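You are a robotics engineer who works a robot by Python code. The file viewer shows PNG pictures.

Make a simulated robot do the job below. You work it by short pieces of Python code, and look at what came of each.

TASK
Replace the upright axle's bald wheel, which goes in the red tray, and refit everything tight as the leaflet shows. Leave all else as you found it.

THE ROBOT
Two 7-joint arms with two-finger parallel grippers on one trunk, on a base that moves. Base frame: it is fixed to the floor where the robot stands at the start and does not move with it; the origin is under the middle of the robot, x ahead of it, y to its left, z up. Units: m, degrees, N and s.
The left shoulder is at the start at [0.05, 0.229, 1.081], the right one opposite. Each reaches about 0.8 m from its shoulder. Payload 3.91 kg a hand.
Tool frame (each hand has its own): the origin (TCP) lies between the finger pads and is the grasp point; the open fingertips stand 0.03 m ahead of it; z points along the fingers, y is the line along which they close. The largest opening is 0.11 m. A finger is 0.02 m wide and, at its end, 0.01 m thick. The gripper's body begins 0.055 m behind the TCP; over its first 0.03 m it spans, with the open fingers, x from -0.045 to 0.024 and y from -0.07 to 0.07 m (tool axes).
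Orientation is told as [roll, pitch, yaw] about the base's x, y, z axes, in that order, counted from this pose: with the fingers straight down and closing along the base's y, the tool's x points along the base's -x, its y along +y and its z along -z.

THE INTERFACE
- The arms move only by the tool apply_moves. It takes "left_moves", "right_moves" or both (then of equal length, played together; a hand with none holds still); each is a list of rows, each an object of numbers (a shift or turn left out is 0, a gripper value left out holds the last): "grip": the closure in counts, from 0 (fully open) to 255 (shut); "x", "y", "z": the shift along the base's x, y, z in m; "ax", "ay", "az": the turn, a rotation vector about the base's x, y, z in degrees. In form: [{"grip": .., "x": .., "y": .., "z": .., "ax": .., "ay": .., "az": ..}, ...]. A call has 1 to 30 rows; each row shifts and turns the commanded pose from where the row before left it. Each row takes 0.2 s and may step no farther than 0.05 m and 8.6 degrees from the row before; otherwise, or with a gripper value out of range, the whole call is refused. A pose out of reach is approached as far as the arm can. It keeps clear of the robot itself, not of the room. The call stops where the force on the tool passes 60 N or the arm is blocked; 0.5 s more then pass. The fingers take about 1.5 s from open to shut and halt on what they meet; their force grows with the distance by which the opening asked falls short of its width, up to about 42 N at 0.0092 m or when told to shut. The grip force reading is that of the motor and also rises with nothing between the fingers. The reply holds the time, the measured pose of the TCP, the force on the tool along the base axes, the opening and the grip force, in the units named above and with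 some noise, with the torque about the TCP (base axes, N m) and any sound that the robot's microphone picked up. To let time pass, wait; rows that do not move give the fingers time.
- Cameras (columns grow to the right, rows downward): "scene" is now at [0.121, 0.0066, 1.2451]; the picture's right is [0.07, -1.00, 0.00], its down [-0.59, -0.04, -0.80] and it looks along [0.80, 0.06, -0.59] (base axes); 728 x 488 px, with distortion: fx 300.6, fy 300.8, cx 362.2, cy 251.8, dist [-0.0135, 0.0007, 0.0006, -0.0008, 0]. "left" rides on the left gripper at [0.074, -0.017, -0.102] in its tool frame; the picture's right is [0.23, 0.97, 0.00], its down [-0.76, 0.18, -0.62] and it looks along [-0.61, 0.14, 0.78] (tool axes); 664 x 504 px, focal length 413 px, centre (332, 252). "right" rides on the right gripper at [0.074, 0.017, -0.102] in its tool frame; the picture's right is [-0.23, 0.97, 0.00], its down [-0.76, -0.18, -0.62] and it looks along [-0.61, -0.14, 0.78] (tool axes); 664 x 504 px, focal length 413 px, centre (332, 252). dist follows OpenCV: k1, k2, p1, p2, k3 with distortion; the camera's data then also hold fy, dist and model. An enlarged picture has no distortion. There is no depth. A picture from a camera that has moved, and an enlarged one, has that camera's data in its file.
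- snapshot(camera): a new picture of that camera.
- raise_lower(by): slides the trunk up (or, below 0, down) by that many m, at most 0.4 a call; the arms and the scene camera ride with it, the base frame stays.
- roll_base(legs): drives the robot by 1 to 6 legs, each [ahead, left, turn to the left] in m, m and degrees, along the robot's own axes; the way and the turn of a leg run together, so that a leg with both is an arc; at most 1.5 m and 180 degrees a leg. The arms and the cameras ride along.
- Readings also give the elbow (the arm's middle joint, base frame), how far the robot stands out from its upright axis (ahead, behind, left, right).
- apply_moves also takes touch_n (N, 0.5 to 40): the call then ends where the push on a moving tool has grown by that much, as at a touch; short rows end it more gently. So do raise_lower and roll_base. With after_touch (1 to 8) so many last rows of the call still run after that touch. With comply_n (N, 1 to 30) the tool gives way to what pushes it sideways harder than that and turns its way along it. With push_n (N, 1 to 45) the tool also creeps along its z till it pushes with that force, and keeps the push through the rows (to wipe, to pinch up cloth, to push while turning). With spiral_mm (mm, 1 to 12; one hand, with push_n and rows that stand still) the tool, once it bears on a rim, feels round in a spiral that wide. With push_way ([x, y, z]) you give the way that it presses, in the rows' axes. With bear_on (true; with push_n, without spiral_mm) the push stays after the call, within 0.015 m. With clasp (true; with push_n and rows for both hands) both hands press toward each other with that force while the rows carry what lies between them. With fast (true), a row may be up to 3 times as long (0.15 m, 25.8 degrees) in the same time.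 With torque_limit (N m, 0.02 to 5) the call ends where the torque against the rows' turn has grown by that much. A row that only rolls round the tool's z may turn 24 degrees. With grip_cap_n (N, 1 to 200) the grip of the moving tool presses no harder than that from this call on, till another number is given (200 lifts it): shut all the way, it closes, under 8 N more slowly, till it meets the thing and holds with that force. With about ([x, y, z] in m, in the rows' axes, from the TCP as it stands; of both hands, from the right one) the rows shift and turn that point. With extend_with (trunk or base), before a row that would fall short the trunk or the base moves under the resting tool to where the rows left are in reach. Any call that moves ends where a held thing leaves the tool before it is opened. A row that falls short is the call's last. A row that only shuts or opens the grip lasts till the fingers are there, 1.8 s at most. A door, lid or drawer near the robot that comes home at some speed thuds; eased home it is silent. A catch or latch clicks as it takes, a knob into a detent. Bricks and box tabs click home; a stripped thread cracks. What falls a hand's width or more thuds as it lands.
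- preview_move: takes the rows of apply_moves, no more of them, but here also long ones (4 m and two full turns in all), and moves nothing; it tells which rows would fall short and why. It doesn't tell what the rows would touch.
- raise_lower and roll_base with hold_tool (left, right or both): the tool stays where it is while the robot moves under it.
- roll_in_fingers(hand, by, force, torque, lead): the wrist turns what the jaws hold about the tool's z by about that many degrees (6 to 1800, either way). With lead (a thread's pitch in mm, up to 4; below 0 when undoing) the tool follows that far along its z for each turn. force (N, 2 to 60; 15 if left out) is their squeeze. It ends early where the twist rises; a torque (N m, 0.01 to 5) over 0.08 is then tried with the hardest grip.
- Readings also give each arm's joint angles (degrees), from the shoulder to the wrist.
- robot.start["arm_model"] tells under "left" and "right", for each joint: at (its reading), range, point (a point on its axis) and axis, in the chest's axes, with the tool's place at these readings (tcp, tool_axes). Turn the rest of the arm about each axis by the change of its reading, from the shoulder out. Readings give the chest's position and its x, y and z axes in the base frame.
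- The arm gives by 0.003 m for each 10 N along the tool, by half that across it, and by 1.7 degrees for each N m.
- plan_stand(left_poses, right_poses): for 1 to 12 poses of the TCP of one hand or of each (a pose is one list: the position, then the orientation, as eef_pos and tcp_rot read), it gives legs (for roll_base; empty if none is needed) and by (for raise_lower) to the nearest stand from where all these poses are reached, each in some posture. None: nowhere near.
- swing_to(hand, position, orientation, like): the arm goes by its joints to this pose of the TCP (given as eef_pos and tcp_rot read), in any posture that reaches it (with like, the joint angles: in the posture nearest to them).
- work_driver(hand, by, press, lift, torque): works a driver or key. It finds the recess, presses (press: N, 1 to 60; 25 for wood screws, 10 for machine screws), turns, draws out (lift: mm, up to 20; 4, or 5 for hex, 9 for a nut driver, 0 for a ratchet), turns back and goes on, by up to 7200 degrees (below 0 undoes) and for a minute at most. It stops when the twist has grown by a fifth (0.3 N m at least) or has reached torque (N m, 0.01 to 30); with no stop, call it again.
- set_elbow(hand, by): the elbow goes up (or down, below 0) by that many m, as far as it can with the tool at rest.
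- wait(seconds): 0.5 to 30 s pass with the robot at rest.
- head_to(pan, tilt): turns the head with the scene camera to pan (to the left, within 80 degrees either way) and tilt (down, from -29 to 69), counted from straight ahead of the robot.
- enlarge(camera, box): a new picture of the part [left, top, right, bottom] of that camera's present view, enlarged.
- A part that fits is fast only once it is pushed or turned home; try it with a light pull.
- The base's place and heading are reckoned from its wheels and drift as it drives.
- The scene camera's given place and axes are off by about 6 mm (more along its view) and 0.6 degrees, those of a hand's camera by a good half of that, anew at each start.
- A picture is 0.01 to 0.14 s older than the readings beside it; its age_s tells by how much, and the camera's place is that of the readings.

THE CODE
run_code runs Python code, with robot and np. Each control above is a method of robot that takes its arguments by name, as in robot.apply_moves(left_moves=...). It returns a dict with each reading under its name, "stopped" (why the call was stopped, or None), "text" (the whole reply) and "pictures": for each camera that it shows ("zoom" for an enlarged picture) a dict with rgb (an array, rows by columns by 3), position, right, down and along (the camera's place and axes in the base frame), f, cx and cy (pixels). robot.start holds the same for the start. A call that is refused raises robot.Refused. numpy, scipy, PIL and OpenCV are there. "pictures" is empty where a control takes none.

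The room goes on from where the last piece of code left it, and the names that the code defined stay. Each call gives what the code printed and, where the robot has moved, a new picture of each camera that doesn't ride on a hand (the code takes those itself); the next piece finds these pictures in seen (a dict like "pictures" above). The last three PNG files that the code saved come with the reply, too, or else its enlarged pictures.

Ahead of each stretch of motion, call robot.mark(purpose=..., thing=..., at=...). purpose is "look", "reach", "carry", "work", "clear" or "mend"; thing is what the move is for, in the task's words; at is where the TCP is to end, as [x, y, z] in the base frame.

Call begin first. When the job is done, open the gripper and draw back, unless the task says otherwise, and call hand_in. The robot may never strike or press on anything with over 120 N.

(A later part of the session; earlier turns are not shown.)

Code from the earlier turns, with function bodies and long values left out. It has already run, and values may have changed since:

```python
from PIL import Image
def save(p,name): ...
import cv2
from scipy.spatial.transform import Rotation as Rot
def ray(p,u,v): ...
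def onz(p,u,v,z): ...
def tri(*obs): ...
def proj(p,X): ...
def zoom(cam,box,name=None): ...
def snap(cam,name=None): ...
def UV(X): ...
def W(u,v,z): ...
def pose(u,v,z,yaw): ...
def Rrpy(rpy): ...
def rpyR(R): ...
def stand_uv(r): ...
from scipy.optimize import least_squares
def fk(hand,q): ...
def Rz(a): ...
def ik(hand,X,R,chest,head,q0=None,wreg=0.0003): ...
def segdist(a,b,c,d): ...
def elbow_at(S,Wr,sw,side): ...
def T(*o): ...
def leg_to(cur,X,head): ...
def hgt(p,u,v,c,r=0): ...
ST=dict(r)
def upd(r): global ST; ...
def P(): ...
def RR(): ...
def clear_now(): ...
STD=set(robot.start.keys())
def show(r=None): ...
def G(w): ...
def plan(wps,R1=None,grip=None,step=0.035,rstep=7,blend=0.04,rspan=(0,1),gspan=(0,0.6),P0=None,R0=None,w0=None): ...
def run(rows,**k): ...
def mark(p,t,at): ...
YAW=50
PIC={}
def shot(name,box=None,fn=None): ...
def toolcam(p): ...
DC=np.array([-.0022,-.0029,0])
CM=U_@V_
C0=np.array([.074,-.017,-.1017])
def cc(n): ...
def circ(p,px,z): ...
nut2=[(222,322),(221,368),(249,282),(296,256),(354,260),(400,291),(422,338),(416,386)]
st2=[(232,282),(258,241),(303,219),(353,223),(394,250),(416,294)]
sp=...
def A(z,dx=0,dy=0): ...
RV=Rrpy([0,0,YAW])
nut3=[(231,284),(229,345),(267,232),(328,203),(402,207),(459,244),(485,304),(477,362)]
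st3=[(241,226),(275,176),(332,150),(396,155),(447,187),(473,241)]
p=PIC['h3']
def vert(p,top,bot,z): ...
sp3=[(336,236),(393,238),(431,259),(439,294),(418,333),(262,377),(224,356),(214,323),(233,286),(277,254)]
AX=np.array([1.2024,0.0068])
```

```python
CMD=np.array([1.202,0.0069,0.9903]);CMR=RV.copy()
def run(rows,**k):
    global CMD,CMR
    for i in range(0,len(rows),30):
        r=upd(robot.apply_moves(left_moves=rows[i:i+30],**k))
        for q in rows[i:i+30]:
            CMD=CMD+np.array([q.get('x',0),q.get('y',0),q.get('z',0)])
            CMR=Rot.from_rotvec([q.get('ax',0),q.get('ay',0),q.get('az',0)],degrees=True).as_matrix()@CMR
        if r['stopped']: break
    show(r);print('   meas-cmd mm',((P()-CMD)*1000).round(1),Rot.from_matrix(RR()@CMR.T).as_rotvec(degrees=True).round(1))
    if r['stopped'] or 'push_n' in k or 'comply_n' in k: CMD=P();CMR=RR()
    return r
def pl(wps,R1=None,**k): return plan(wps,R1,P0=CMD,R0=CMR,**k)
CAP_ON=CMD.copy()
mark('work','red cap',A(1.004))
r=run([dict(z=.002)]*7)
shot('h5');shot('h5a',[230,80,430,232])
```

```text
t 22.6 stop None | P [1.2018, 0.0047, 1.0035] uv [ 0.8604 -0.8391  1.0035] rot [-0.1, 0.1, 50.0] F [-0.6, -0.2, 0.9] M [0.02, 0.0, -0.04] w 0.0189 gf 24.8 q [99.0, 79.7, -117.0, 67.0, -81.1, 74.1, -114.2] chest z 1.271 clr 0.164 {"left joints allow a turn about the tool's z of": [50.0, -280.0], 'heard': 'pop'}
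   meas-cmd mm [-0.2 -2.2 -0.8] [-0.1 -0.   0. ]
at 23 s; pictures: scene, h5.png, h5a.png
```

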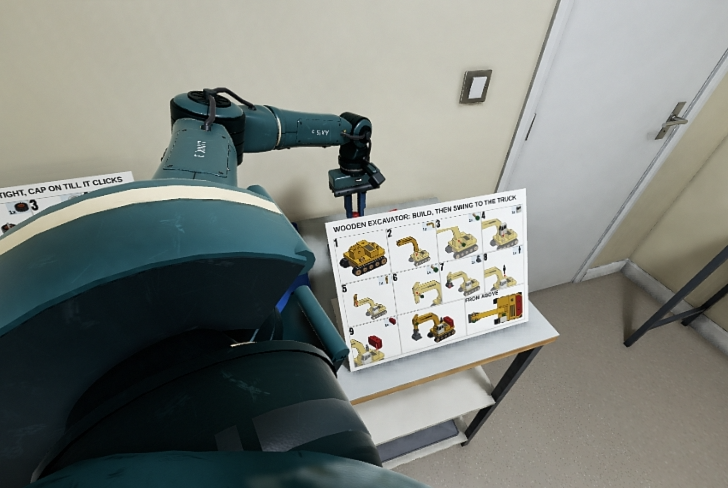

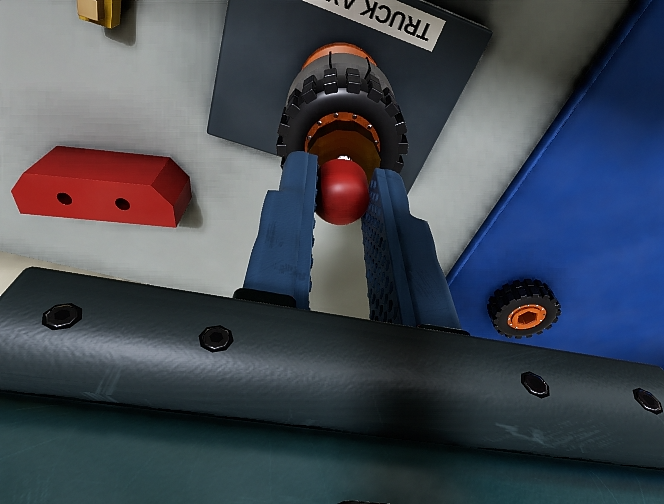

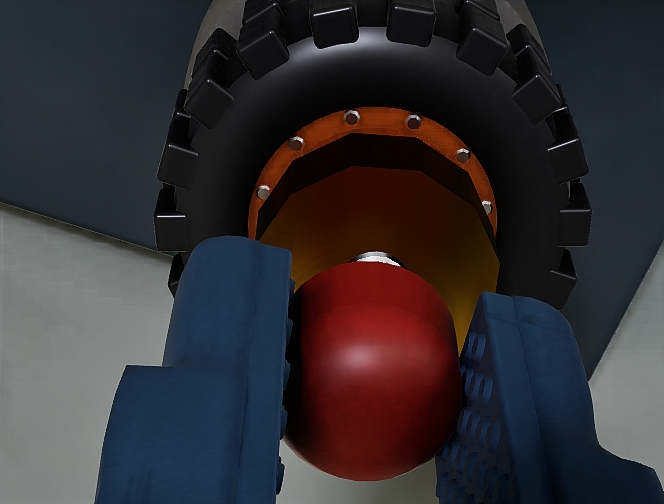

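```python
def camat(n,X,R):
    q=dict(PIC[n]);q['position']=np.array(X)+R@(C0+DC);q['right'],q['down'],q['along']=(R@CM).T;return q
def ring(n,px,rad,R=None):
    # centre of a level ring of known radius, from the TCP (base axes)
    q=camat(n,np.zeros(3),RV if R is None else R);z=-.05
    X=np.array([onz(q,u,v,z)[:2] for u,v in px]);m=X.mean(0);Y=X-m
    s=np.linalg.lstsq(np.c_[2*Y,np.ones(len(Y))],(Y**2).sum(1),rcond=None)[0];c=s[:2]+m;r0=np.linalg.norm(X-c,axis=1).mean()
    return q['position']+(np.r_[c,z]-q['position'])*rad/r0
st4=[(247,236),(282,185),(341,158),(407,163),(460,198),(487,253)]
st5=[(263,192),(295,143),(351,117),(413,121),(463,155),(487,207)]
for n,px in(('h2a',st2),('h3a',st3),('h4a',st4),('h5a',st5)):
    d=ring(n,px,.01475);p=PIC[n];print(n,d,'meas',p['P'],'cam',p['position']-p['R']@C0,'sum',p['P']+d)
    print('    at z .9415',circ(camat(n,[0,0,p['P'][2]],RV),px,.9415)[:2])
print(ST['robot x, y, heading'],ST['chest position'],ST['chest axes'])
```

```text
h2a [ 0.0122  0.0065 -0.1037] meas [1.1901 0.0013 1.0447] cam [1.1894 0.0008 1.0444] sum [1.2023 0.0078 0.941 ]
    at z .9415 (array([0.0121, 0.0063, 0.9415]), np.float64(0.0147))
h3a [ 0.0016  0.001  -0.0543] meas [1.2012 0.0058 0.9957] cam [1.2007 0.0054 0.9947] sum [1.2028 0.0068 0.9414]
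    at z .9415 (array([0.0015, 0.0009, 0.9415]), np.float64(0.0147))
h4a [ 0.      0.0002 -0.0484] meas [1.2013 0.0063 0.9901] cam [1.2008 0.0058 0.9896] sum [1.2013 0.0065 0.9417]
    at z .9415 (array([0.0001, 0.0003, 0.9415]), np.float64(0.0148))
h5a [-0.0009  0.0014 -0.063 ] meas [1.2018 0.0047 1.0035] cam [1.2026 0.0052 1.0036] sum [1.2009 0.0061 0.9405]
    at z .9415 (array([-0.001 ,  0.001 ,  0.9415]), np.float64(0.0147))
[0.5479, -0.3297, -30.0] [0.5471, -0.3319, 1.271] [[0.8651, -0.5016, 0.0], [0.5016, 0.8651, 0.0], [0.0, 0.0, 1.0]]
at 23 s; pictures: none, as the robot has not moved
```

```python
AX=np.array([1.2018,0.0068]);CMD=A(1.004,.0007,-.0014)
SP=dict(cap=W(.87,-.56,0),nut=W(.87,-.635,0),wheel=W(.785,-.56,0),spacer=W(.795,-.635,0))
def at(n,z): return SP[n]+np.array([0,0,z])
mark('carry','red cap',at('cap',.876))
rows=pl([A(1.04),at('cap',1.01),at('cap',.887)],RV,step=.04,blend=[.025,.1])
print(len(rows),robot.preview_move(left_moves=rows)['text'])
r=run(rows)
r=run([dict(z=-.0012)]*18,touch_n=3)
shot('h6')
```

```text
12 every row is in reach
t 25.4 stop None | P [1.0128, 0.2119, 0.8884] uv [ 0.8708 -0.5589  0.8884] rot [-0.1, 0.1, 50.0] F [0.2, 0.2, -0.1] M [0.01, 0.0, 0.0] w 0.0189 gf 25.0 q [115.7, 117.5, -134.9, 71.0, -94.5, 66.0, -140.8] chest z 1.2707 clr 0.248 {"left joints allow a turn about the tool's z of": [30.0, -330.0]}
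   meas-cmd mm [-0.2  1.4  1.4] [-0.1 -0.   0. ]
t 28.4 stop stopped in row 12 (left hand): the force on the tool changed by as much as was asked; the commanded pose now lies on the row's line, as far along as the tool got | P [1.0129, 0.2108, 0.8754] uv [ 0.8701 -0.5597  0.8754] rot [0.1, 0.1, 49.9] F [-0.4, -0.1, -0.2] M [-0.02, 0.04, -0.01] w 0.0189 gf 24.9 q [117.4, 116.8, -138.5, 69.5, -93.6, 64.0, -141.2] chest z 1.2706 clr 0.246 {"left joints allow a turn about the tool's z of": [30.0, -330.0], 'stopped in row 12 (left hand)': "the force on the tool changed by as much as was asked; the commanded pose now lies on the row's line, as far along as the tool got"}
   meas-cmd mm [-0.1  0.3 10. ] [-0.   0.1 -0.1]
at 28 s; pictures: scene, h6.png
```

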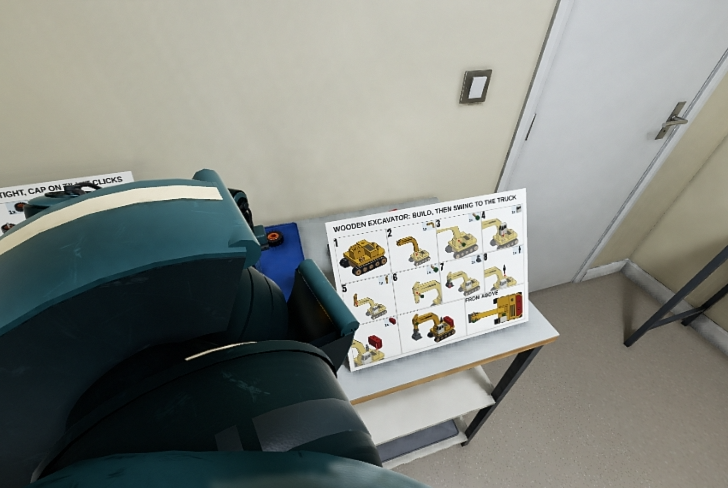

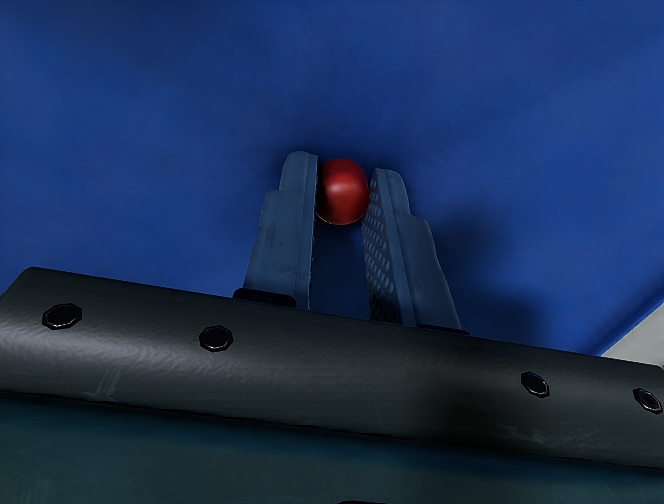

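```python
def show(r=None):
    r=ST if r is None else r
    print('t',r['time'],'stop',(r['stopped'] or '')[:200],'| P',r['left_eef_pos'],'rot',r['left_tcp_rot'],'F',r['left_force'],'M',r['left_wrist_torque'],'w',r['left_grip_width'],'gf',r['left_gripper_force'],'q',r['left_joint angles'],'chest z',r['chest position'][2],'clr',clear_now(),{k:v for k,v in r.items() if k not in STD and not k.startswith('stopped')})
PUT=dict(cap=at('cap',.8752));CMD=PUT['cap'].copy();CMR=RV.copy()
shot('h6a',[230,80,430,232])
mark('clear','red cap',at('cap',.93))
r=run([dict(grip=G(.036))])
shot('h6b',[230,80,430,232])
RN=Rrpy([0,0,58.7])
mark('reach','nut',A(1.015))
rows=pl([at('cap',1.02),A(1.05),A(1.015)],RN,grip=.046,step=.04,blend=[.1,.03],rspan=(.2,1))
r=run(rows)
shot('h7');shot('h7a',[230,60,430,212])
```

```text
t 28.9 stop  | P [1.0131, 0.2122, 0.876] rot [0.1, 0.1, 49.9] F [0.1, -0.4, 0.6] M [-0.02, 0.01, -0.02] w 0.036 gf 0.0 q [117.4, 116.8, -138.5, 69.4, -93.5, 64.0, -141.4] chest z 1.2707 clr 0.247 {'left_mean force': [-0.16, -0.33, 0.15], 'right_mean force': [0.04, 0.22, -0.17], "left joints allow a turn about the tool's z of": [30.0, -330.0]}
   meas-cmd mm [0.1 1.7 0.8] [-0.   0.1 -0.1]
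t 32.0 stop  | P [1.2019, 0.0082, 1.0156] rot [-0.1, 0.1, 58.9] F [0.3, -0.3, 0.2] M [0.02, 0.03, -0.03] w 0.046 gf 0.1 q [96.5, 80.9, -111.2, 67.7, -83.2, 76.6, -105.2] chest z 1.2714 clr 0.168 {"left joints allow a turn about the tool's z of": [60.0, -270.0]}
   meas-cmd mm [0.1 1.4 0.6] [-0.1 -0.   0.2]
at 32 s; pictures: scene, h6b.png, h7.png, h7a.png
```

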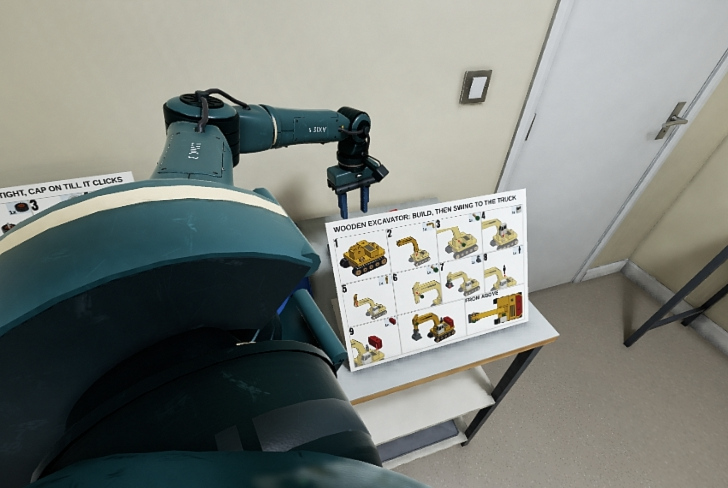

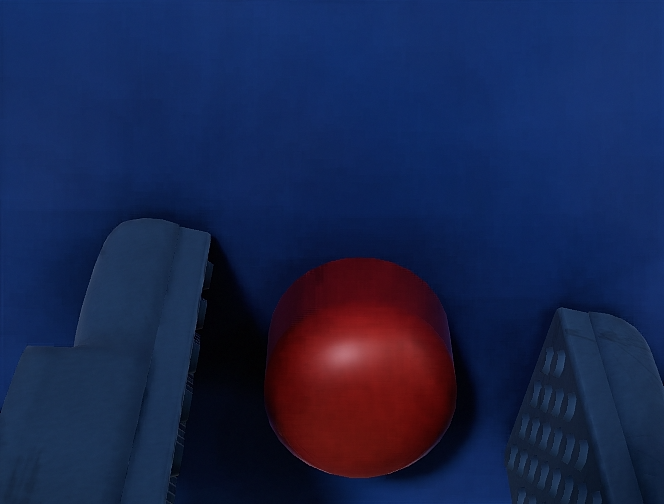

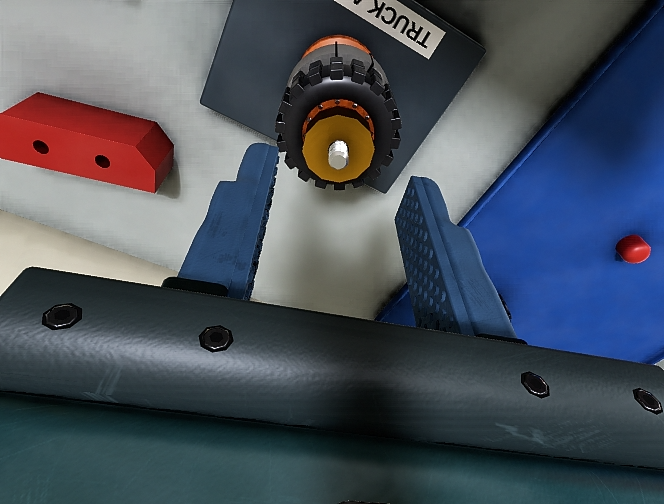

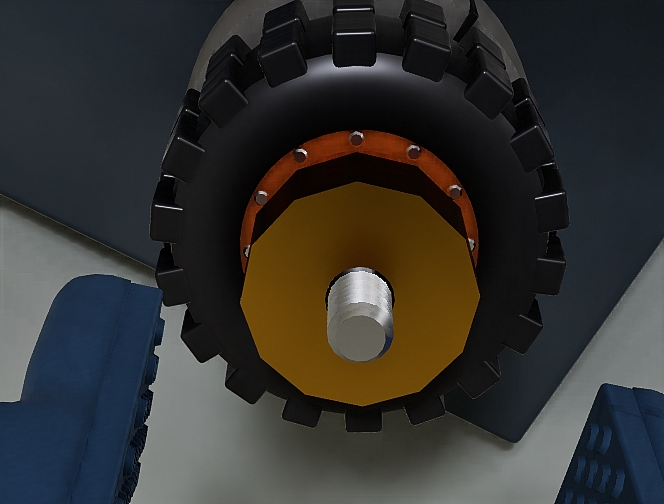

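```python
st7=[(261,197),(300,155),(356,138),(413,151),(456,191),(472,245),(247,251)]
nut7=[(358,181),(416,193),(463,236),(480,295),(463,354),(420,395),(362,407),(303,397),(259,356),(240,299),(254,240),(298,196)]
print(ring('h7a',st7,.01475,RN),ring('h7a',nut7,.015,RN))
q=camat('h7a',np.zeros(3),RN);c=ring('h7a',nut7,.015,RN)
print(circ(q,nut7,c[2]))
o,d=ray(q,360,338);s=(c-o)[:2]@d[:2]/(d[:2]@d[:2]);print('stud top over nut',(o+d*s)[2]-c[2], 'dia',66*((c-o)@q['along']-.008)/q['f'])
shot('h7b',[305,128,371,178])
```

```text
[-0.0003 -0.0016 -0.0709] [-0.0001 -0.0011 -0.057 ]
(array([-0.0001, -0.0011, -0.057 ]), np.float64(0.015), np.float64(0.00016), array([-106.8, -133.6, -164. ,  164.8,  133.1,  103. ,   73.4,   43.2,   12.2,  -19.2,  -49.7,  -78.9]))
stud top over nut 0.01011308153872667 dia 0.007790909528863116
at 32 s; pictures: h7b.png
```

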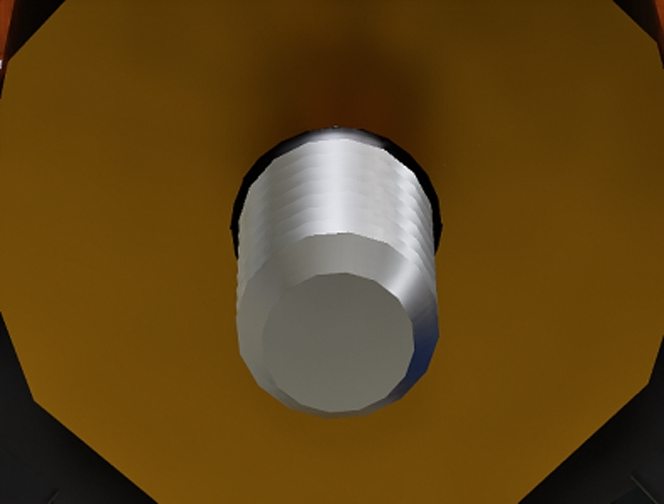

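```python
def rays(q,px):
    px=np.asarray(px,float);x=(px[:,0]-q['cx'])/q['f'];y=(px[:,1]-q['cy'])/q['f']
    return x[:,None]*q['right']+y[:,None]*q['down']+q['along']
def onzs(q,px,z):
    D=rays(q,px);return q['position']+D*((z-q['position'][2])/D[:,2])[:,None]
def overlay(n,q,curves,fn='ov.png',s=2):
    im=cv2.resize(PIC[n]['rgb'],None,fx=s,fy=s,interpolation=cv2.INTER_CUBIC).copy()
    for C in curves:
        pp=(proj(q,np.array(C))*s*16).astype(np.int32);cv2.polylines(im,[pp],True,(0,255,0),1,cv2.LINE_AA,4)
    Image.fromarray(im).save(fn)
def ngon(c,rad,n=48,ph=0):
    a=np.radians(ph)+np.arange(n)*2*np.pi/n;return np.array(c)+rad*np.c_[np.cos(a),np.sin(a),0*a]
def nutfit(n,R):
    q=camat(n,np.zeros(3),R);hsv=cv2.cvtColor(cv2.GaussianBlur(PIC[n]['rgb'],(3,3),0),cv2.COLOR_RGB2HSV)
    m=((hsv[...,0]>=12)&(hsv[...,0]<=28)&(hsv[...,1]>170)&(hsv[...,2]>50)).astype(np.uint8)
    m=cv2.morphologyEx(m,cv2.MORPH_OPEN,np.ones((7,7)))
    cs=cv2.findContours(m,cv2.RETR_EXTERNAL,cv2.CHAIN_APPROX_NONE)[0];ct=max(cs,key=cv2.contourArea)[:,0]+.5
    X=onzs(q,ct,-.05)[:,:2]
    def f(p):
        d=X-p[:2];a=(np.degrees(np.arctan2(d[:,1],d[:,0]))-p[3])%30-15
        return (np.linalg.norm(d,axis=1)*np.cos(np.radians(a))-p[2]*np.cos(np.radians(15)))*1000
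    s=min((least_squares(f,[*X.mean(0),.015,ph],loss='cauchy',f_scale=.1,x_scale=[1e-3,1e-3,1e-3,1]) for ph in(0,10,20)),key=lambda s:s.cost)
    c=q['position']+(np.r_[s.x[:2],-.05]-q['position'])*.015/s.x[2]
    return c,s.x[3]%30,np.median(abs(s.fun)),q
c,ph,e,q=nutfit('h7a',RN);print(c,ph,e)
overlay('h7a',q,[ngon(c,.015,12,ph),ngon(c-[0,0,.01],.015,12,ph),ngon(c-[0,0,.0145],.01475),ngon(c+[0,0,.009],.004)]+[ngon(onz(q,*a,0),.0002) for a in nut7+st7])
for n in('h2a','h3a'): print(n,nutfit(n,RV)[:3],PIC[n]['P'])
```

```text
[ 0.0001 -0.0004 -0.0587] 13.630989445921445 0.031083635721492267
h2a (array([ 0.0125,  0.0066, -0.0884]), np.float64(14.135845899364794), np.float64(0.08109328205651092)) [1.1901 0.0013 1.0447]
h3a (array([ 0.0024,  0.0021, -0.0415]), np.float64(13.617401736558055), np.float64(0.099024131514692)) [1.2012 0.0058 0.9957]
at 32 s; pictures: ov.png
```

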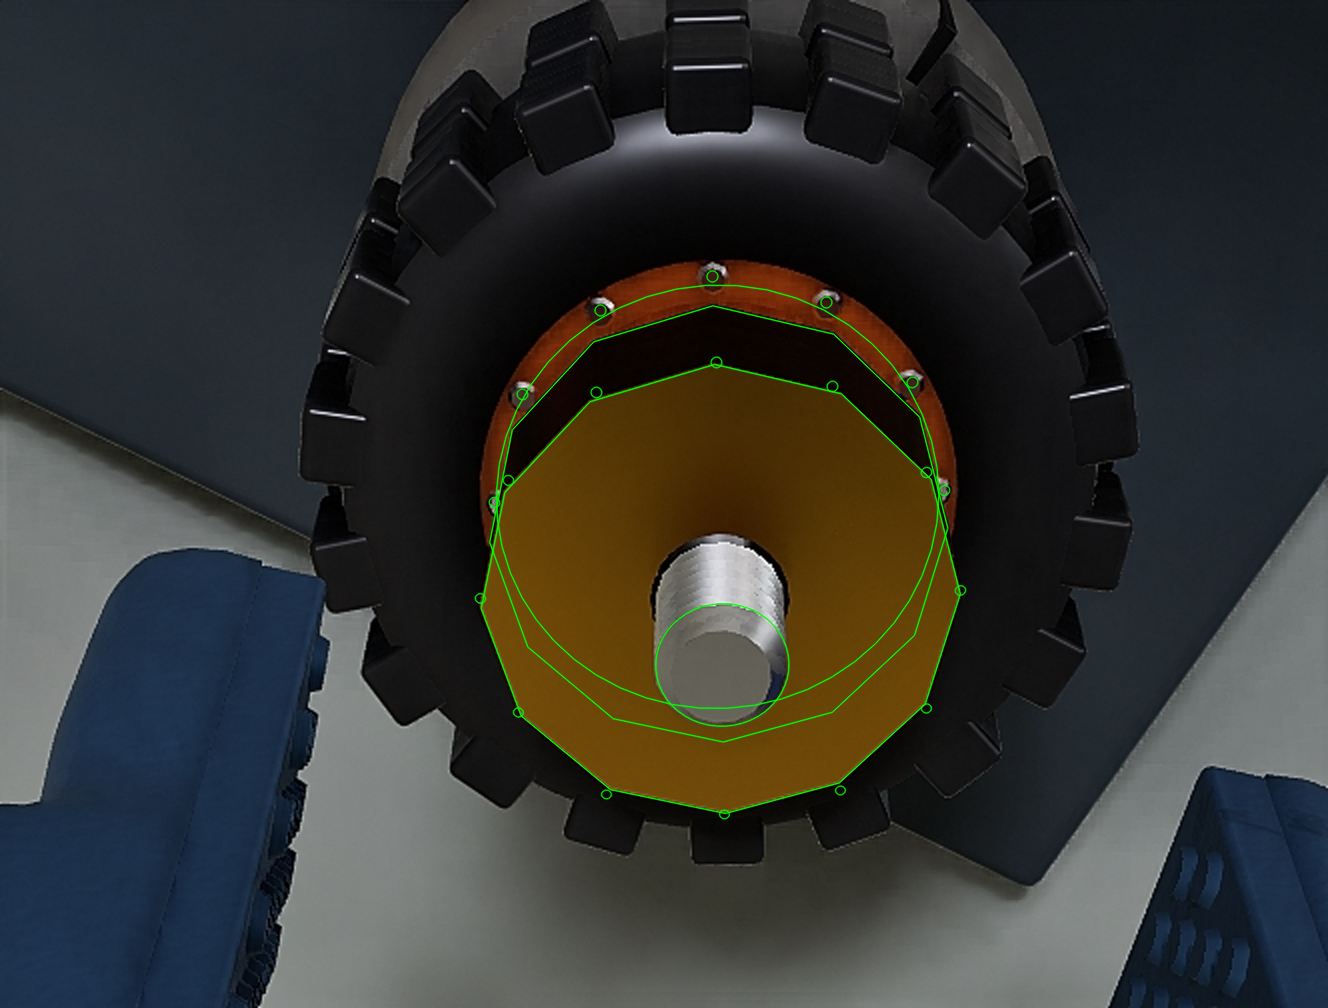

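```python
NUTZ=.957
CMD=A(NUTZ)-np.array([.0001,-.0005,-.0585])
mark('reach','nut',A(.9787))
r=run(pl([A(.9787)],grip=.038,step=.015)+[dict(grip=255)],grip_cap_n=40)
shot('h8a',[230,80,430,232])
mark('work','nut',A(.9787))
r=run([dict(az=4,z=.00002)]*5,torque_limit=1.2)
shot('h9');shot('h9a',[230,80,430,232])
```

```text
t 33.7 stop  | P [1.2024, 0.0065, 0.9782] rot [-0.3, -0.1, 58.8] F [2.3, -0.9, 0.4] M [0.02, -0.06, 0.01] w 0.0282 gf 41.9 q [91.0, 79.1, -112.5, 66.0, -80.6, 70.3, -105.9] chest z 1.2713 clr 0.151 {"left joints allow a turn about the tool's z of": [60.0, -280.0]}
   meas-cmd mm [ 0.6 -0.3 -0.5] [-0.1 -0.3  0.1]
t 35.3 stop  | P [1.2024, 0.0065, 0.9783] rot [-0.2, 0.0, 78.8] F [0.8, -0.4, 0.4] M [0.0, -0.01, -0.12] w 0.0281 gf 41.5 q [94.1, 78.8, -116.7, 65.9, -79.5, 69.5, -86.0] chest z 1.2709 clr 0.152 {"left joints allow a turn about the tool's z of": [80.0, -260.0]}
   meas-cmd mm [ 0.6 -0.3 -0.5] [-0.  -0.2  0.1]
at 35 s; pictures: scene, h8a.png, h9.png, h9a.png
```

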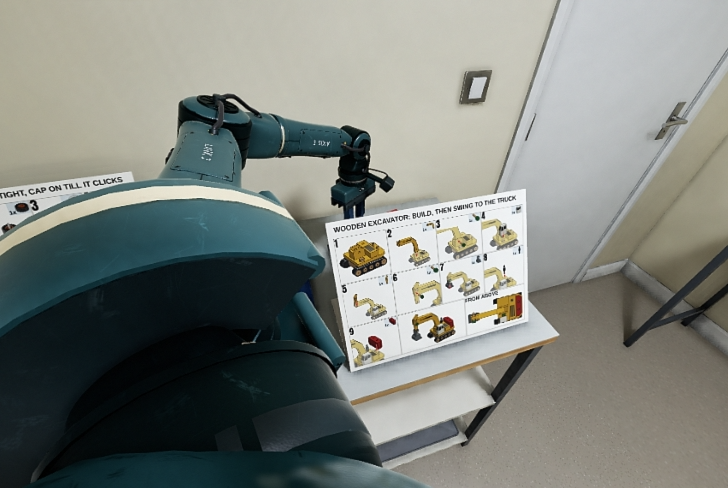

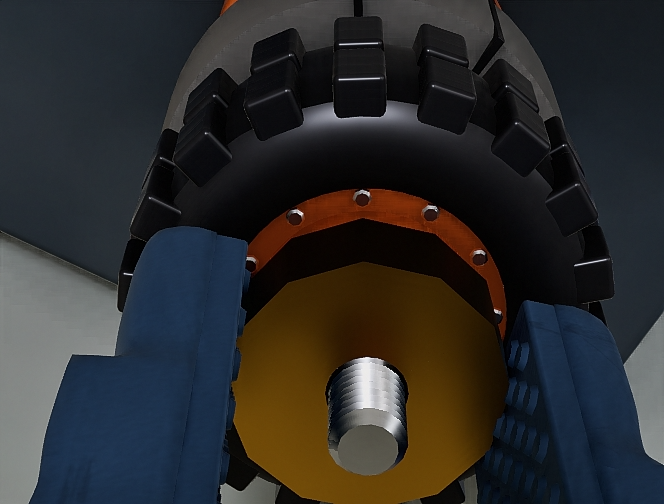

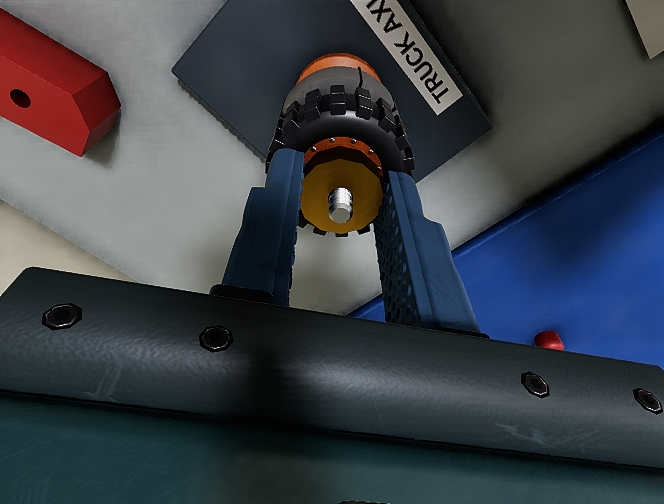

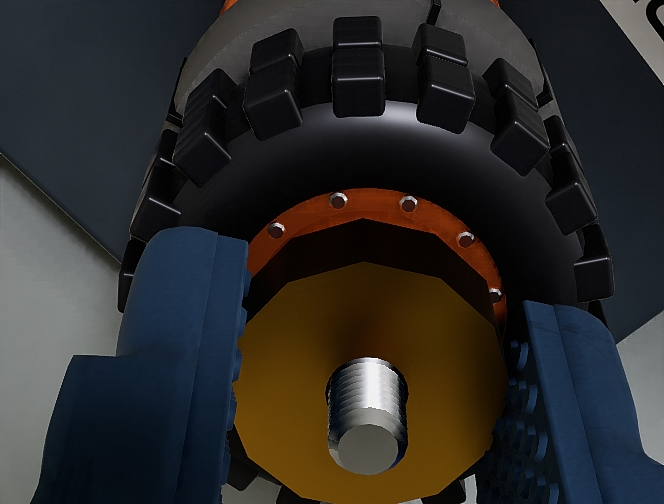

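```python
mark('work','nut',A(.982))
r=upd(robot.roll_in_fingers(hand='left',by=-720,force=20,lead=-1.25));show(r)
print(r['text'][-500:])
shot('h10');shot('h10a',[230,100,430,252])
```

```text
t 60.0 stop  | P [1.2028, 0.0069, 0.9811] rot [-0.2, 0.5, -101.0] F [0.3, -0.3, -0.3] M [0.02, 0.0, -0.01] w 0.0445 gf 0.0 q [55.9, 78.8, -66.7, 65.8, -92.0, 78.4, 95.0] chest z 1.2709 clr 0.139 {'left_mean force': [0.05, 0.3, -1.71], 'right_mean force': [0.06, 0.14, -0.07], 'fingers rolled': -720.0, 'strokes': 5}
3, 0.0, -0.02]
right_grip_width: 0.1101
right_gripper_force: 0.0
right_joint angles: [110.4, 42.0, -72.1, 105.3, -64.9, 115.1, -108.6]
right_elbow: [0.5715, -0.8373, 1.364]
trunk travel left (down, up): [-0.492, 0.011]
robot x, y, heading: [0.5479, -0.3297, -30.0]
stands out: [0.459, 0.295, 0.712, 0.49]
chest position: [0.5471, -0.3318, 1.2709]
chest axes: [[0.8651, -0.5016, -0.0001], [0.5016, 0.8651, -0.0001], [0.0001, 0.0001, 1.0]]
head pan, tilt: [57.9, 42.1]
fingers rolled: -720.0
strokes: 5
at 60 s; pictures: scene, h10.png, h10a.png
```

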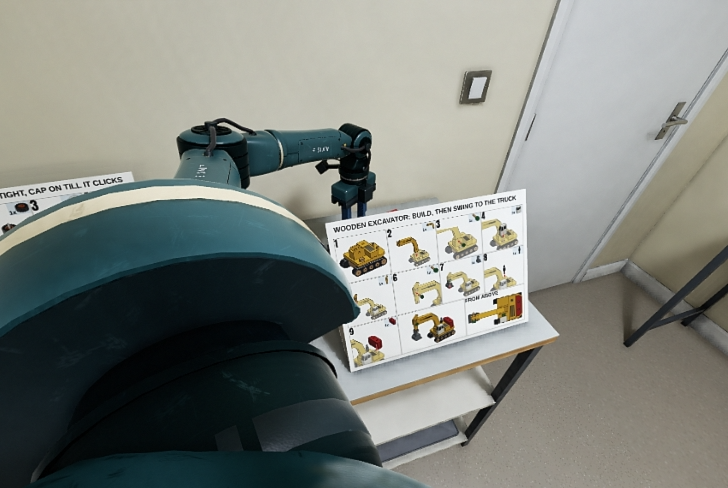

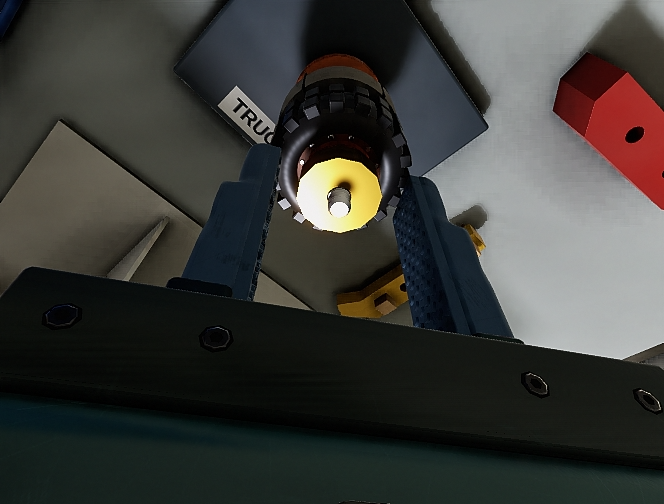

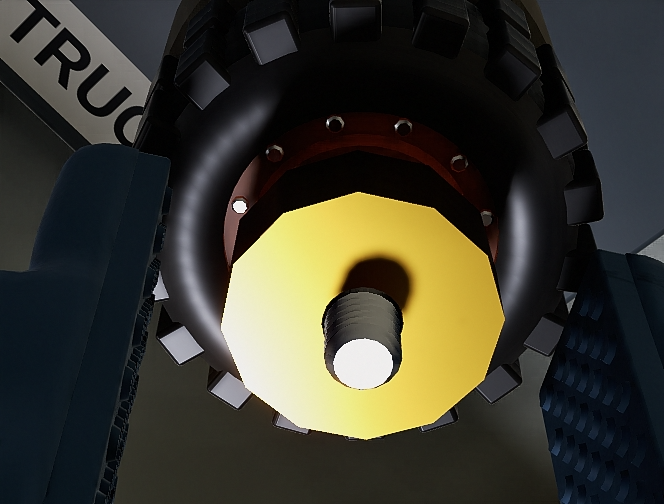

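```python
def nutfit(n,R,m=None):
    q=camat(n,np.zeros(3),R);hsv=cv2.cvtColor(cv2.GaussianBlur(PIC[n]['rgb'],(3,3),0),cv2.COLOR_RGB2HSV)
    m=(((hsv[...,0]>=12)&(hsv[...,0]<=28)&(hsv[...,1]>170)&(hsv[...,2]>50)) if m is None else m(hsv)).astype(np.uint8)
    m=cv2.morphologyEx(m,cv2.MORPH_OPEN,np.ones((7,7)))
    cs=cv2.findContours(m,cv2.RETR_EXTERNAL,cv2.CHAIN_APPROX_NONE)[0];ct=max(cs,key=cv2.contourArea)[:,0]+.5
    X=onzs(q,ct,-.05)[:,:2]
    def f(p):
        d=X-p[:2];a=(np.degrees(np.arctan2(d[:,1],d[:,0]))-p[3])%30-15
        return (np.linalg.norm(d,axis=1)*np.cos(np.radians(a))-p[2]*np.cos(np.radians(15)))*1000
    s=min((least_squares(f,[*X.mean(0),.015,ph],loss='cauchy',f_scale=.1,x_scale=[1e-3,1e-3,1e-3,1]) for ph in(0,10,20)),key=lambda s:s.cost)
    c=q['position']+(np.r_[s.x[:2],-.05]-q['position'])*.015/s.x[2]
    return c,s.x[3]%30,np.median(abs(s.fun)),q
def above(q,px,c):
    o,d=ray(q,*px);s=(c-o)[:2]@d[:2]/(d[:2]@d[:2]);return (o+d*s)[2]-c[2]
c,ph,e,q=nutfit('h10a',Rrpy([0,0,-101]),lambda h:h[...,2]>170);print(c,ph,e,above(q,(362,363),c))
c,ph,e,q=nutfit('h9a',Rrpy([0,0,78.8]));print(c,ph,e,above(q,(368,449),c))
c,ph,e,q=nutfit('h8a',Rrpy([0,0,58.8]));print(c,ph,e,above(q,(368,450),c))
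```

```text
[-0.0005 -0.001  -0.0234] 4.3811066745179055 0.04011972749369541 0.007595631506660996
[ 0.0007  0.014  -0.041 ] 29.422255828301807 2.518423458150088 0.009238461699045158
[ 0.0003  0.0008 -0.0223] 13.577979406160875 1.7501779209281032 0.010468643633291363
at 60 s; pictures: none, as the robot has not moved
```

```python
mark('work','nut',A(.9875))
r=upd(robot.roll_in_fingers(hand='left',by=-1800,force=20,lead=-1.25));show(r)
shot('h11');shot('h11a',[230,100,430,252])
```

```text
t 91.6 stop it has come off its thread and is still held | P [1.2028, 0.0066, 0.9895] rot [-0.4, 0.8, -51.1] F [-0.2, 0.2, -1.2] M [0.05, 0.02, 0.0] w 0.0285 gf 19.9 q [40.6, 76.2, -43.6, 65.2, -98.6, 84.6, 144.1] chest z 1.2709 clr 0.132 {'fingers rolled': -770.0, 'strokes': 5}
at 92 s; pictures: scene, h11.png, h11a.png
```

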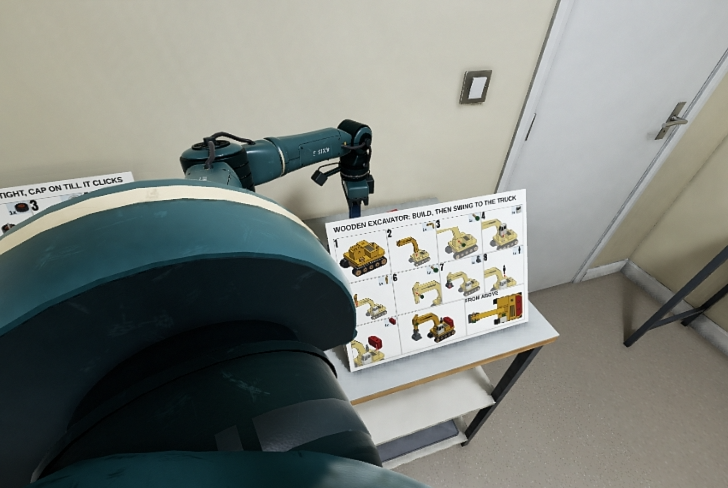

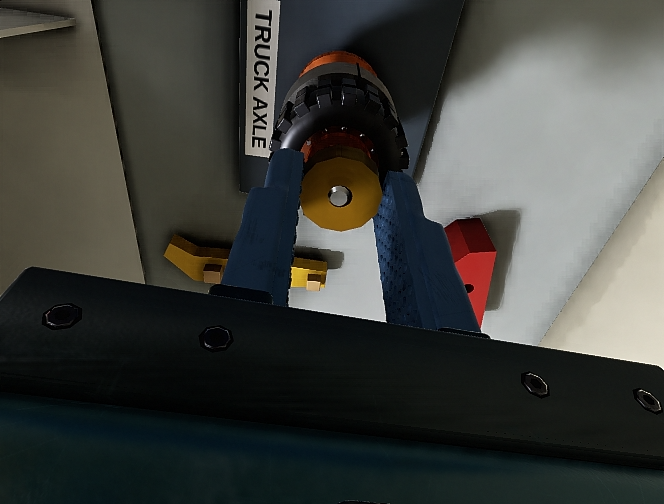

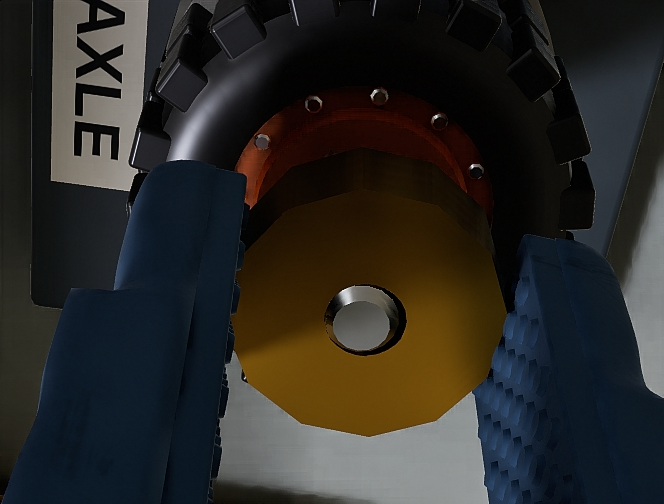

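```python
CMD=P();CMR=RR()
mark('carry','nut',at('nut',.875))
R179=Rrpy([0,0,179])
rows=[dict(z=.003),dict(z=.005)]+plan([A(1.05,.001),at('nut',1.02),at('nut',.882)],R179,step=.03,rstep=8.4,blend=[.035,.1],rspan=(.04,.95),P0=CMD+[0,0,.008],R0=CMR)
print(len(rows),robot.preview_move(left_moves=rows)['text'])
r=run(rows)
if not r['stopped']:
    r=run([dict(z=-.0012)]*14,touch_n=3)
shot('h12');shot('h12a',[230,100,430,252])
```

```text
21 every row is in reach
t 96.1 stop  | P [1.066, 0.1574, 0.8828] rot [-0.3, -0.2, 179.2] F [0.6, -0.2, -1.4] M [0.0, 0.07, 0.02] w 0.0283 gf 40.8 q [33.3, 96.0, -86.2, 71.2, -61.0, 43.9, -7.7] chest z 1.2709 clr 0.195 {"left joints allow a turn about the tool's z of": [160.0, -180.0]}
   meas-cmd mm [0.4 0.4 0.8] [0.3 0.2 0.2]
t 97.5 stop stopped in row 4 (left hand): the force on the tool changed by as much as was asked; the commanded pose now lies on the row's line, as far along as the tool got | P [1.0652, 0.1584, 0.8797] rot [-0.3, -0.2, 179.3] F [0.7, 0.0, 0.6] M [0.0, -0.02, -0.04] w 0.0283 gf 40.7 q [33.2, 95.6, -86.3, 70.8, -60.8, 43.7, -7.8] chest z 1.2708 clr 0.194 {"left joints allow a turn about the tool's z of": [160.0, -180.0]}
   meas-cmd mm [-0.4  1.4 14.5] [0.3 0.2 0.3]
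at 97 s; pictures: scene, h12.png, h12a.png
```

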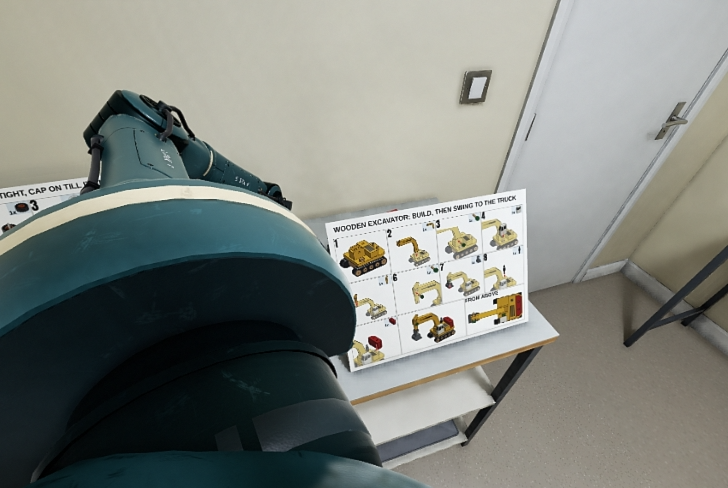

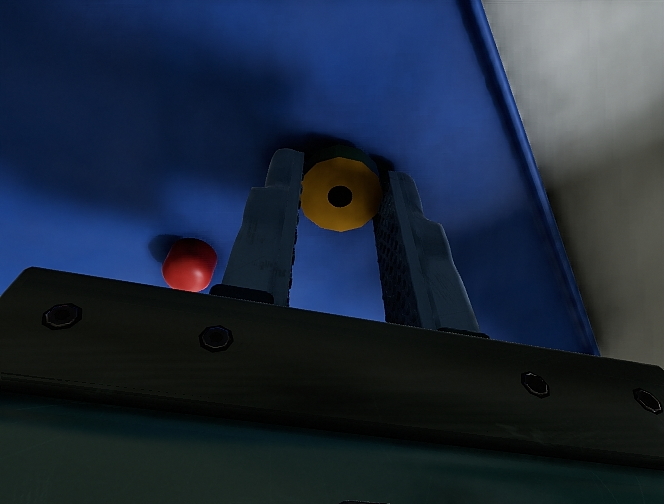

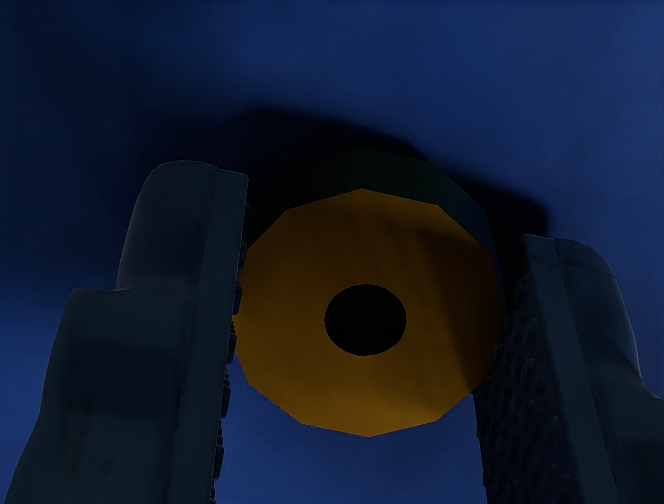

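```python
TRAY=.8455
PUT['nut']=at('nut',.879);CMD=PUT['nut'].copy();CMR=R179.copy()
mark('clear','nut',at('nut',.93))
r=run([dict(grip=G(.042))])
shot('h12b',[230,100,430,252])
RW=Rrpy([0,0,56])
mark('reach','upper wheel',A(1.015))
rows=pl([at('nut',1.02),A(1.05),A(1.015)],RW,grip=.074,gspan=(.12,1),step=.04,rstep=8.4,blend=[.1,.03],rspan=(.05,1))
print(len(rows),robot.preview_move(left_moves=rows)['text'])
r=run(rows)
shot('h13');shot('h13a',[230,60,430,212])
```

```text
t 98.0 stop  | P [1.0652, 0.1584, 0.8797] rot [-0.3, -0.2, 179.3] F [0.4, -0.2, 0.4] M [0.0, -0.01, 0.01] w 0.0421 gf 0.1 q [33.2, 95.6, -86.3, 70.8, -60.8, 43.7, -7.8] chest z 1.2709 clr 0.194 {'left_mean force': [0.0, 0.03, -0.08], 'right_mean force': [0.09, 0.19, 0.11], "left joints allow a turn about the tool's z of": [160.0, -180.0]}
   meas-cmd mm [-0.4  1.4  0.7] [0.3 0.2 0.3]
18 every row is in reach
t 102.1 stop  | P [1.2012, 0.0069, 1.0157] rot [-0.2, -0.1, 56.2] F [-0.8, 0.4, -1.4] M [0.02, -0.01, 0.01] w 0.0741 gf 0.0 q [45.1, 79.4, -47.4, 68.4, -96.3, 85.4, -107.5] chest z 1.2709 clr 0.149 {"left joints allow a turn about the tool's z of": [60.0, -280.0]}
   meas-cmd mm [-0.6  0.1  0.7] [-0.  -0.2  0.2]
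at 102 s; pictures: scene, h12b.png, h13.png, h13a.png
```

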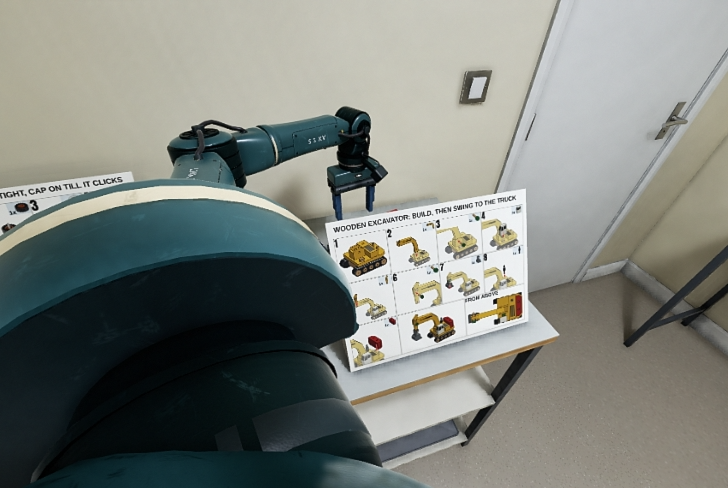

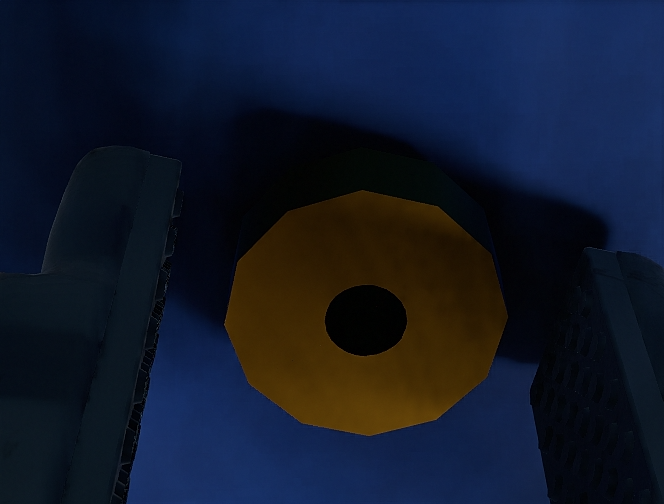

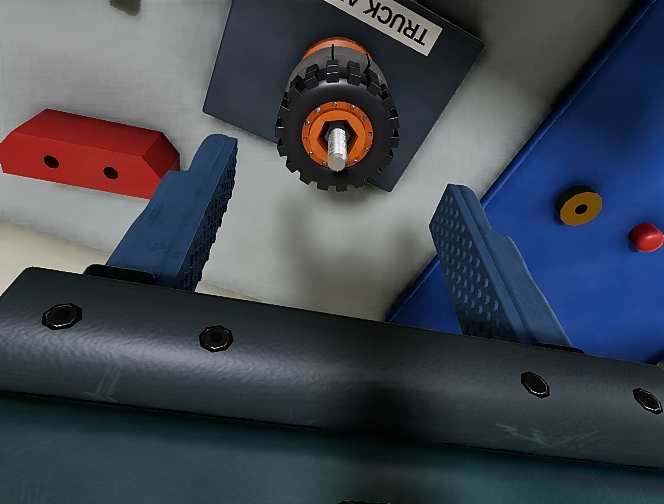

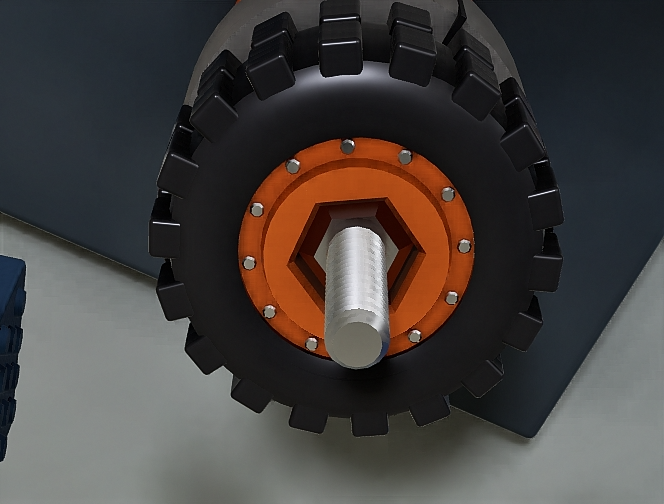

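```python
def ringfit(n,px,R,rad=.01475):
    c=ring(n,px,rad,R);q=camat(n,np.zeros(3),R);X=onzs(q,px,c[2])-c
    a=np.arctan2(X[:,1],X[:,0]);ph=np.degrees(np.angle(np.exp(12j*a).mean()))/12%30
    return c,round(ph,1),round(np.linalg.norm(X,axis=1).std()*1000,2),q
def hexfit(q,px,c,dz=.003):
    X=onzs(q,px,c[2]+dz)-c;a=np.arctan2(X[:,1],X[:,0]);return round(np.degrees(np.angle(np.exp(6j*a).mean()))/6%60,1),np.linalg.norm(X[:,:2],axis=1).round(4)
st13=[(347,146),(405,157),(448,194),(464,246),(452,298),(415,335),(311,343),(269,311),(249,262),(257,209),(293,166)]
c,ph,e,q=ringfit('h13a',st13,RW);print(c,ph,e,P()+c)
print(hexfit(q,[(317,203),(386,197),(425,251),(288,263)],c))
overlay('h13a',q,[ngon(c,.01475,12,ph),ngon(c+[0,0,.003],.0095,6,44),ngon(c+[0,0,.003],.0127),ngon(c+[0,0,-.001],.029),ngon(c+[0,0,-.017],.029)])
```

```text
[ 0.001   0.0012 -0.0774] 13.7 0.05 [1.2022 0.0081 0.9383]
(np.float64(44.1), array([0.0098, 0.0099, 0.0093, 0.0092]))
at 102 s; pictures: ov.png
```

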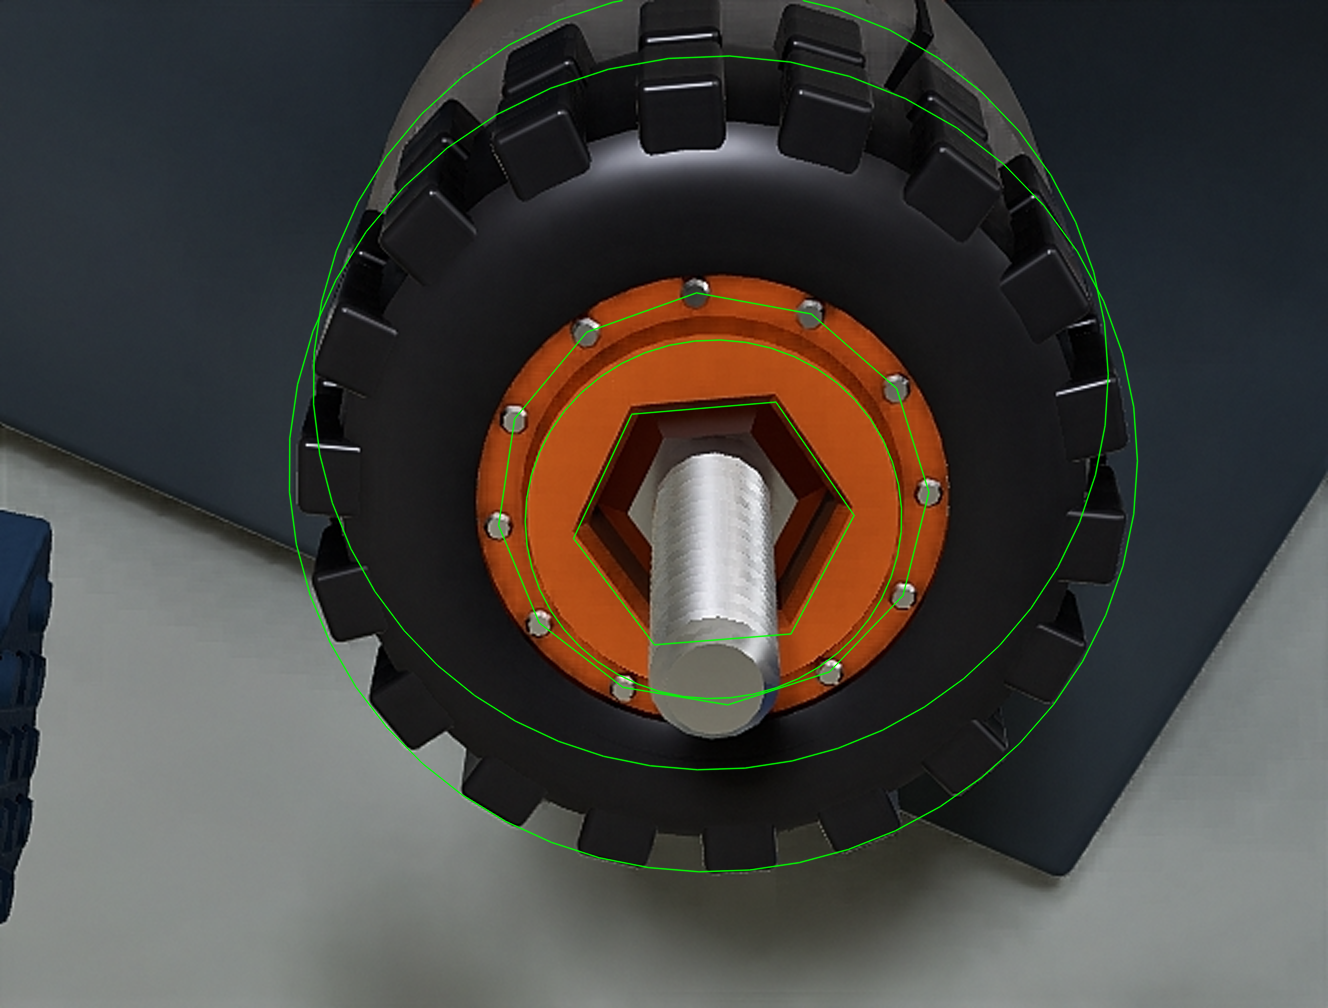

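```python
RS=.0146
c,ph,e,q=ringfit('h13a',st13,RW,RS);print(c)
CMD=A(.9405)-c
mark('reach','upper wheel',A(.956))
r=run(pl([A(.956)],grip=.068,step=.02)+[dict(grip=255)],grip_cap_n=25)
shot('h14');shot('h14a',[215,120,465,310])
```

```text
[ 0.0008  0.0005 -0.0756]
t 104.6 stop  | P [1.2028, 0.0074, 0.9553] rot [-0.2, -0.1, 56.2] F [-0.2, 0.1, -0.3] M [0.01, 0.02, 0.05] w 0.0548 gf 25.0 q [43.2, 76.3, -53.5, 64.2, -95.0, 77.0, -108.8] chest z 1.2722 clr 0.124 {"left joints allow a turn about the tool's z of": [60.0, -280.0]}
   meas-cmd mm [ 1.   0.6 -0.7] [-0.  -0.2  0.2]
at 105 s; pictures: scene, h14.png, h14a.png
```

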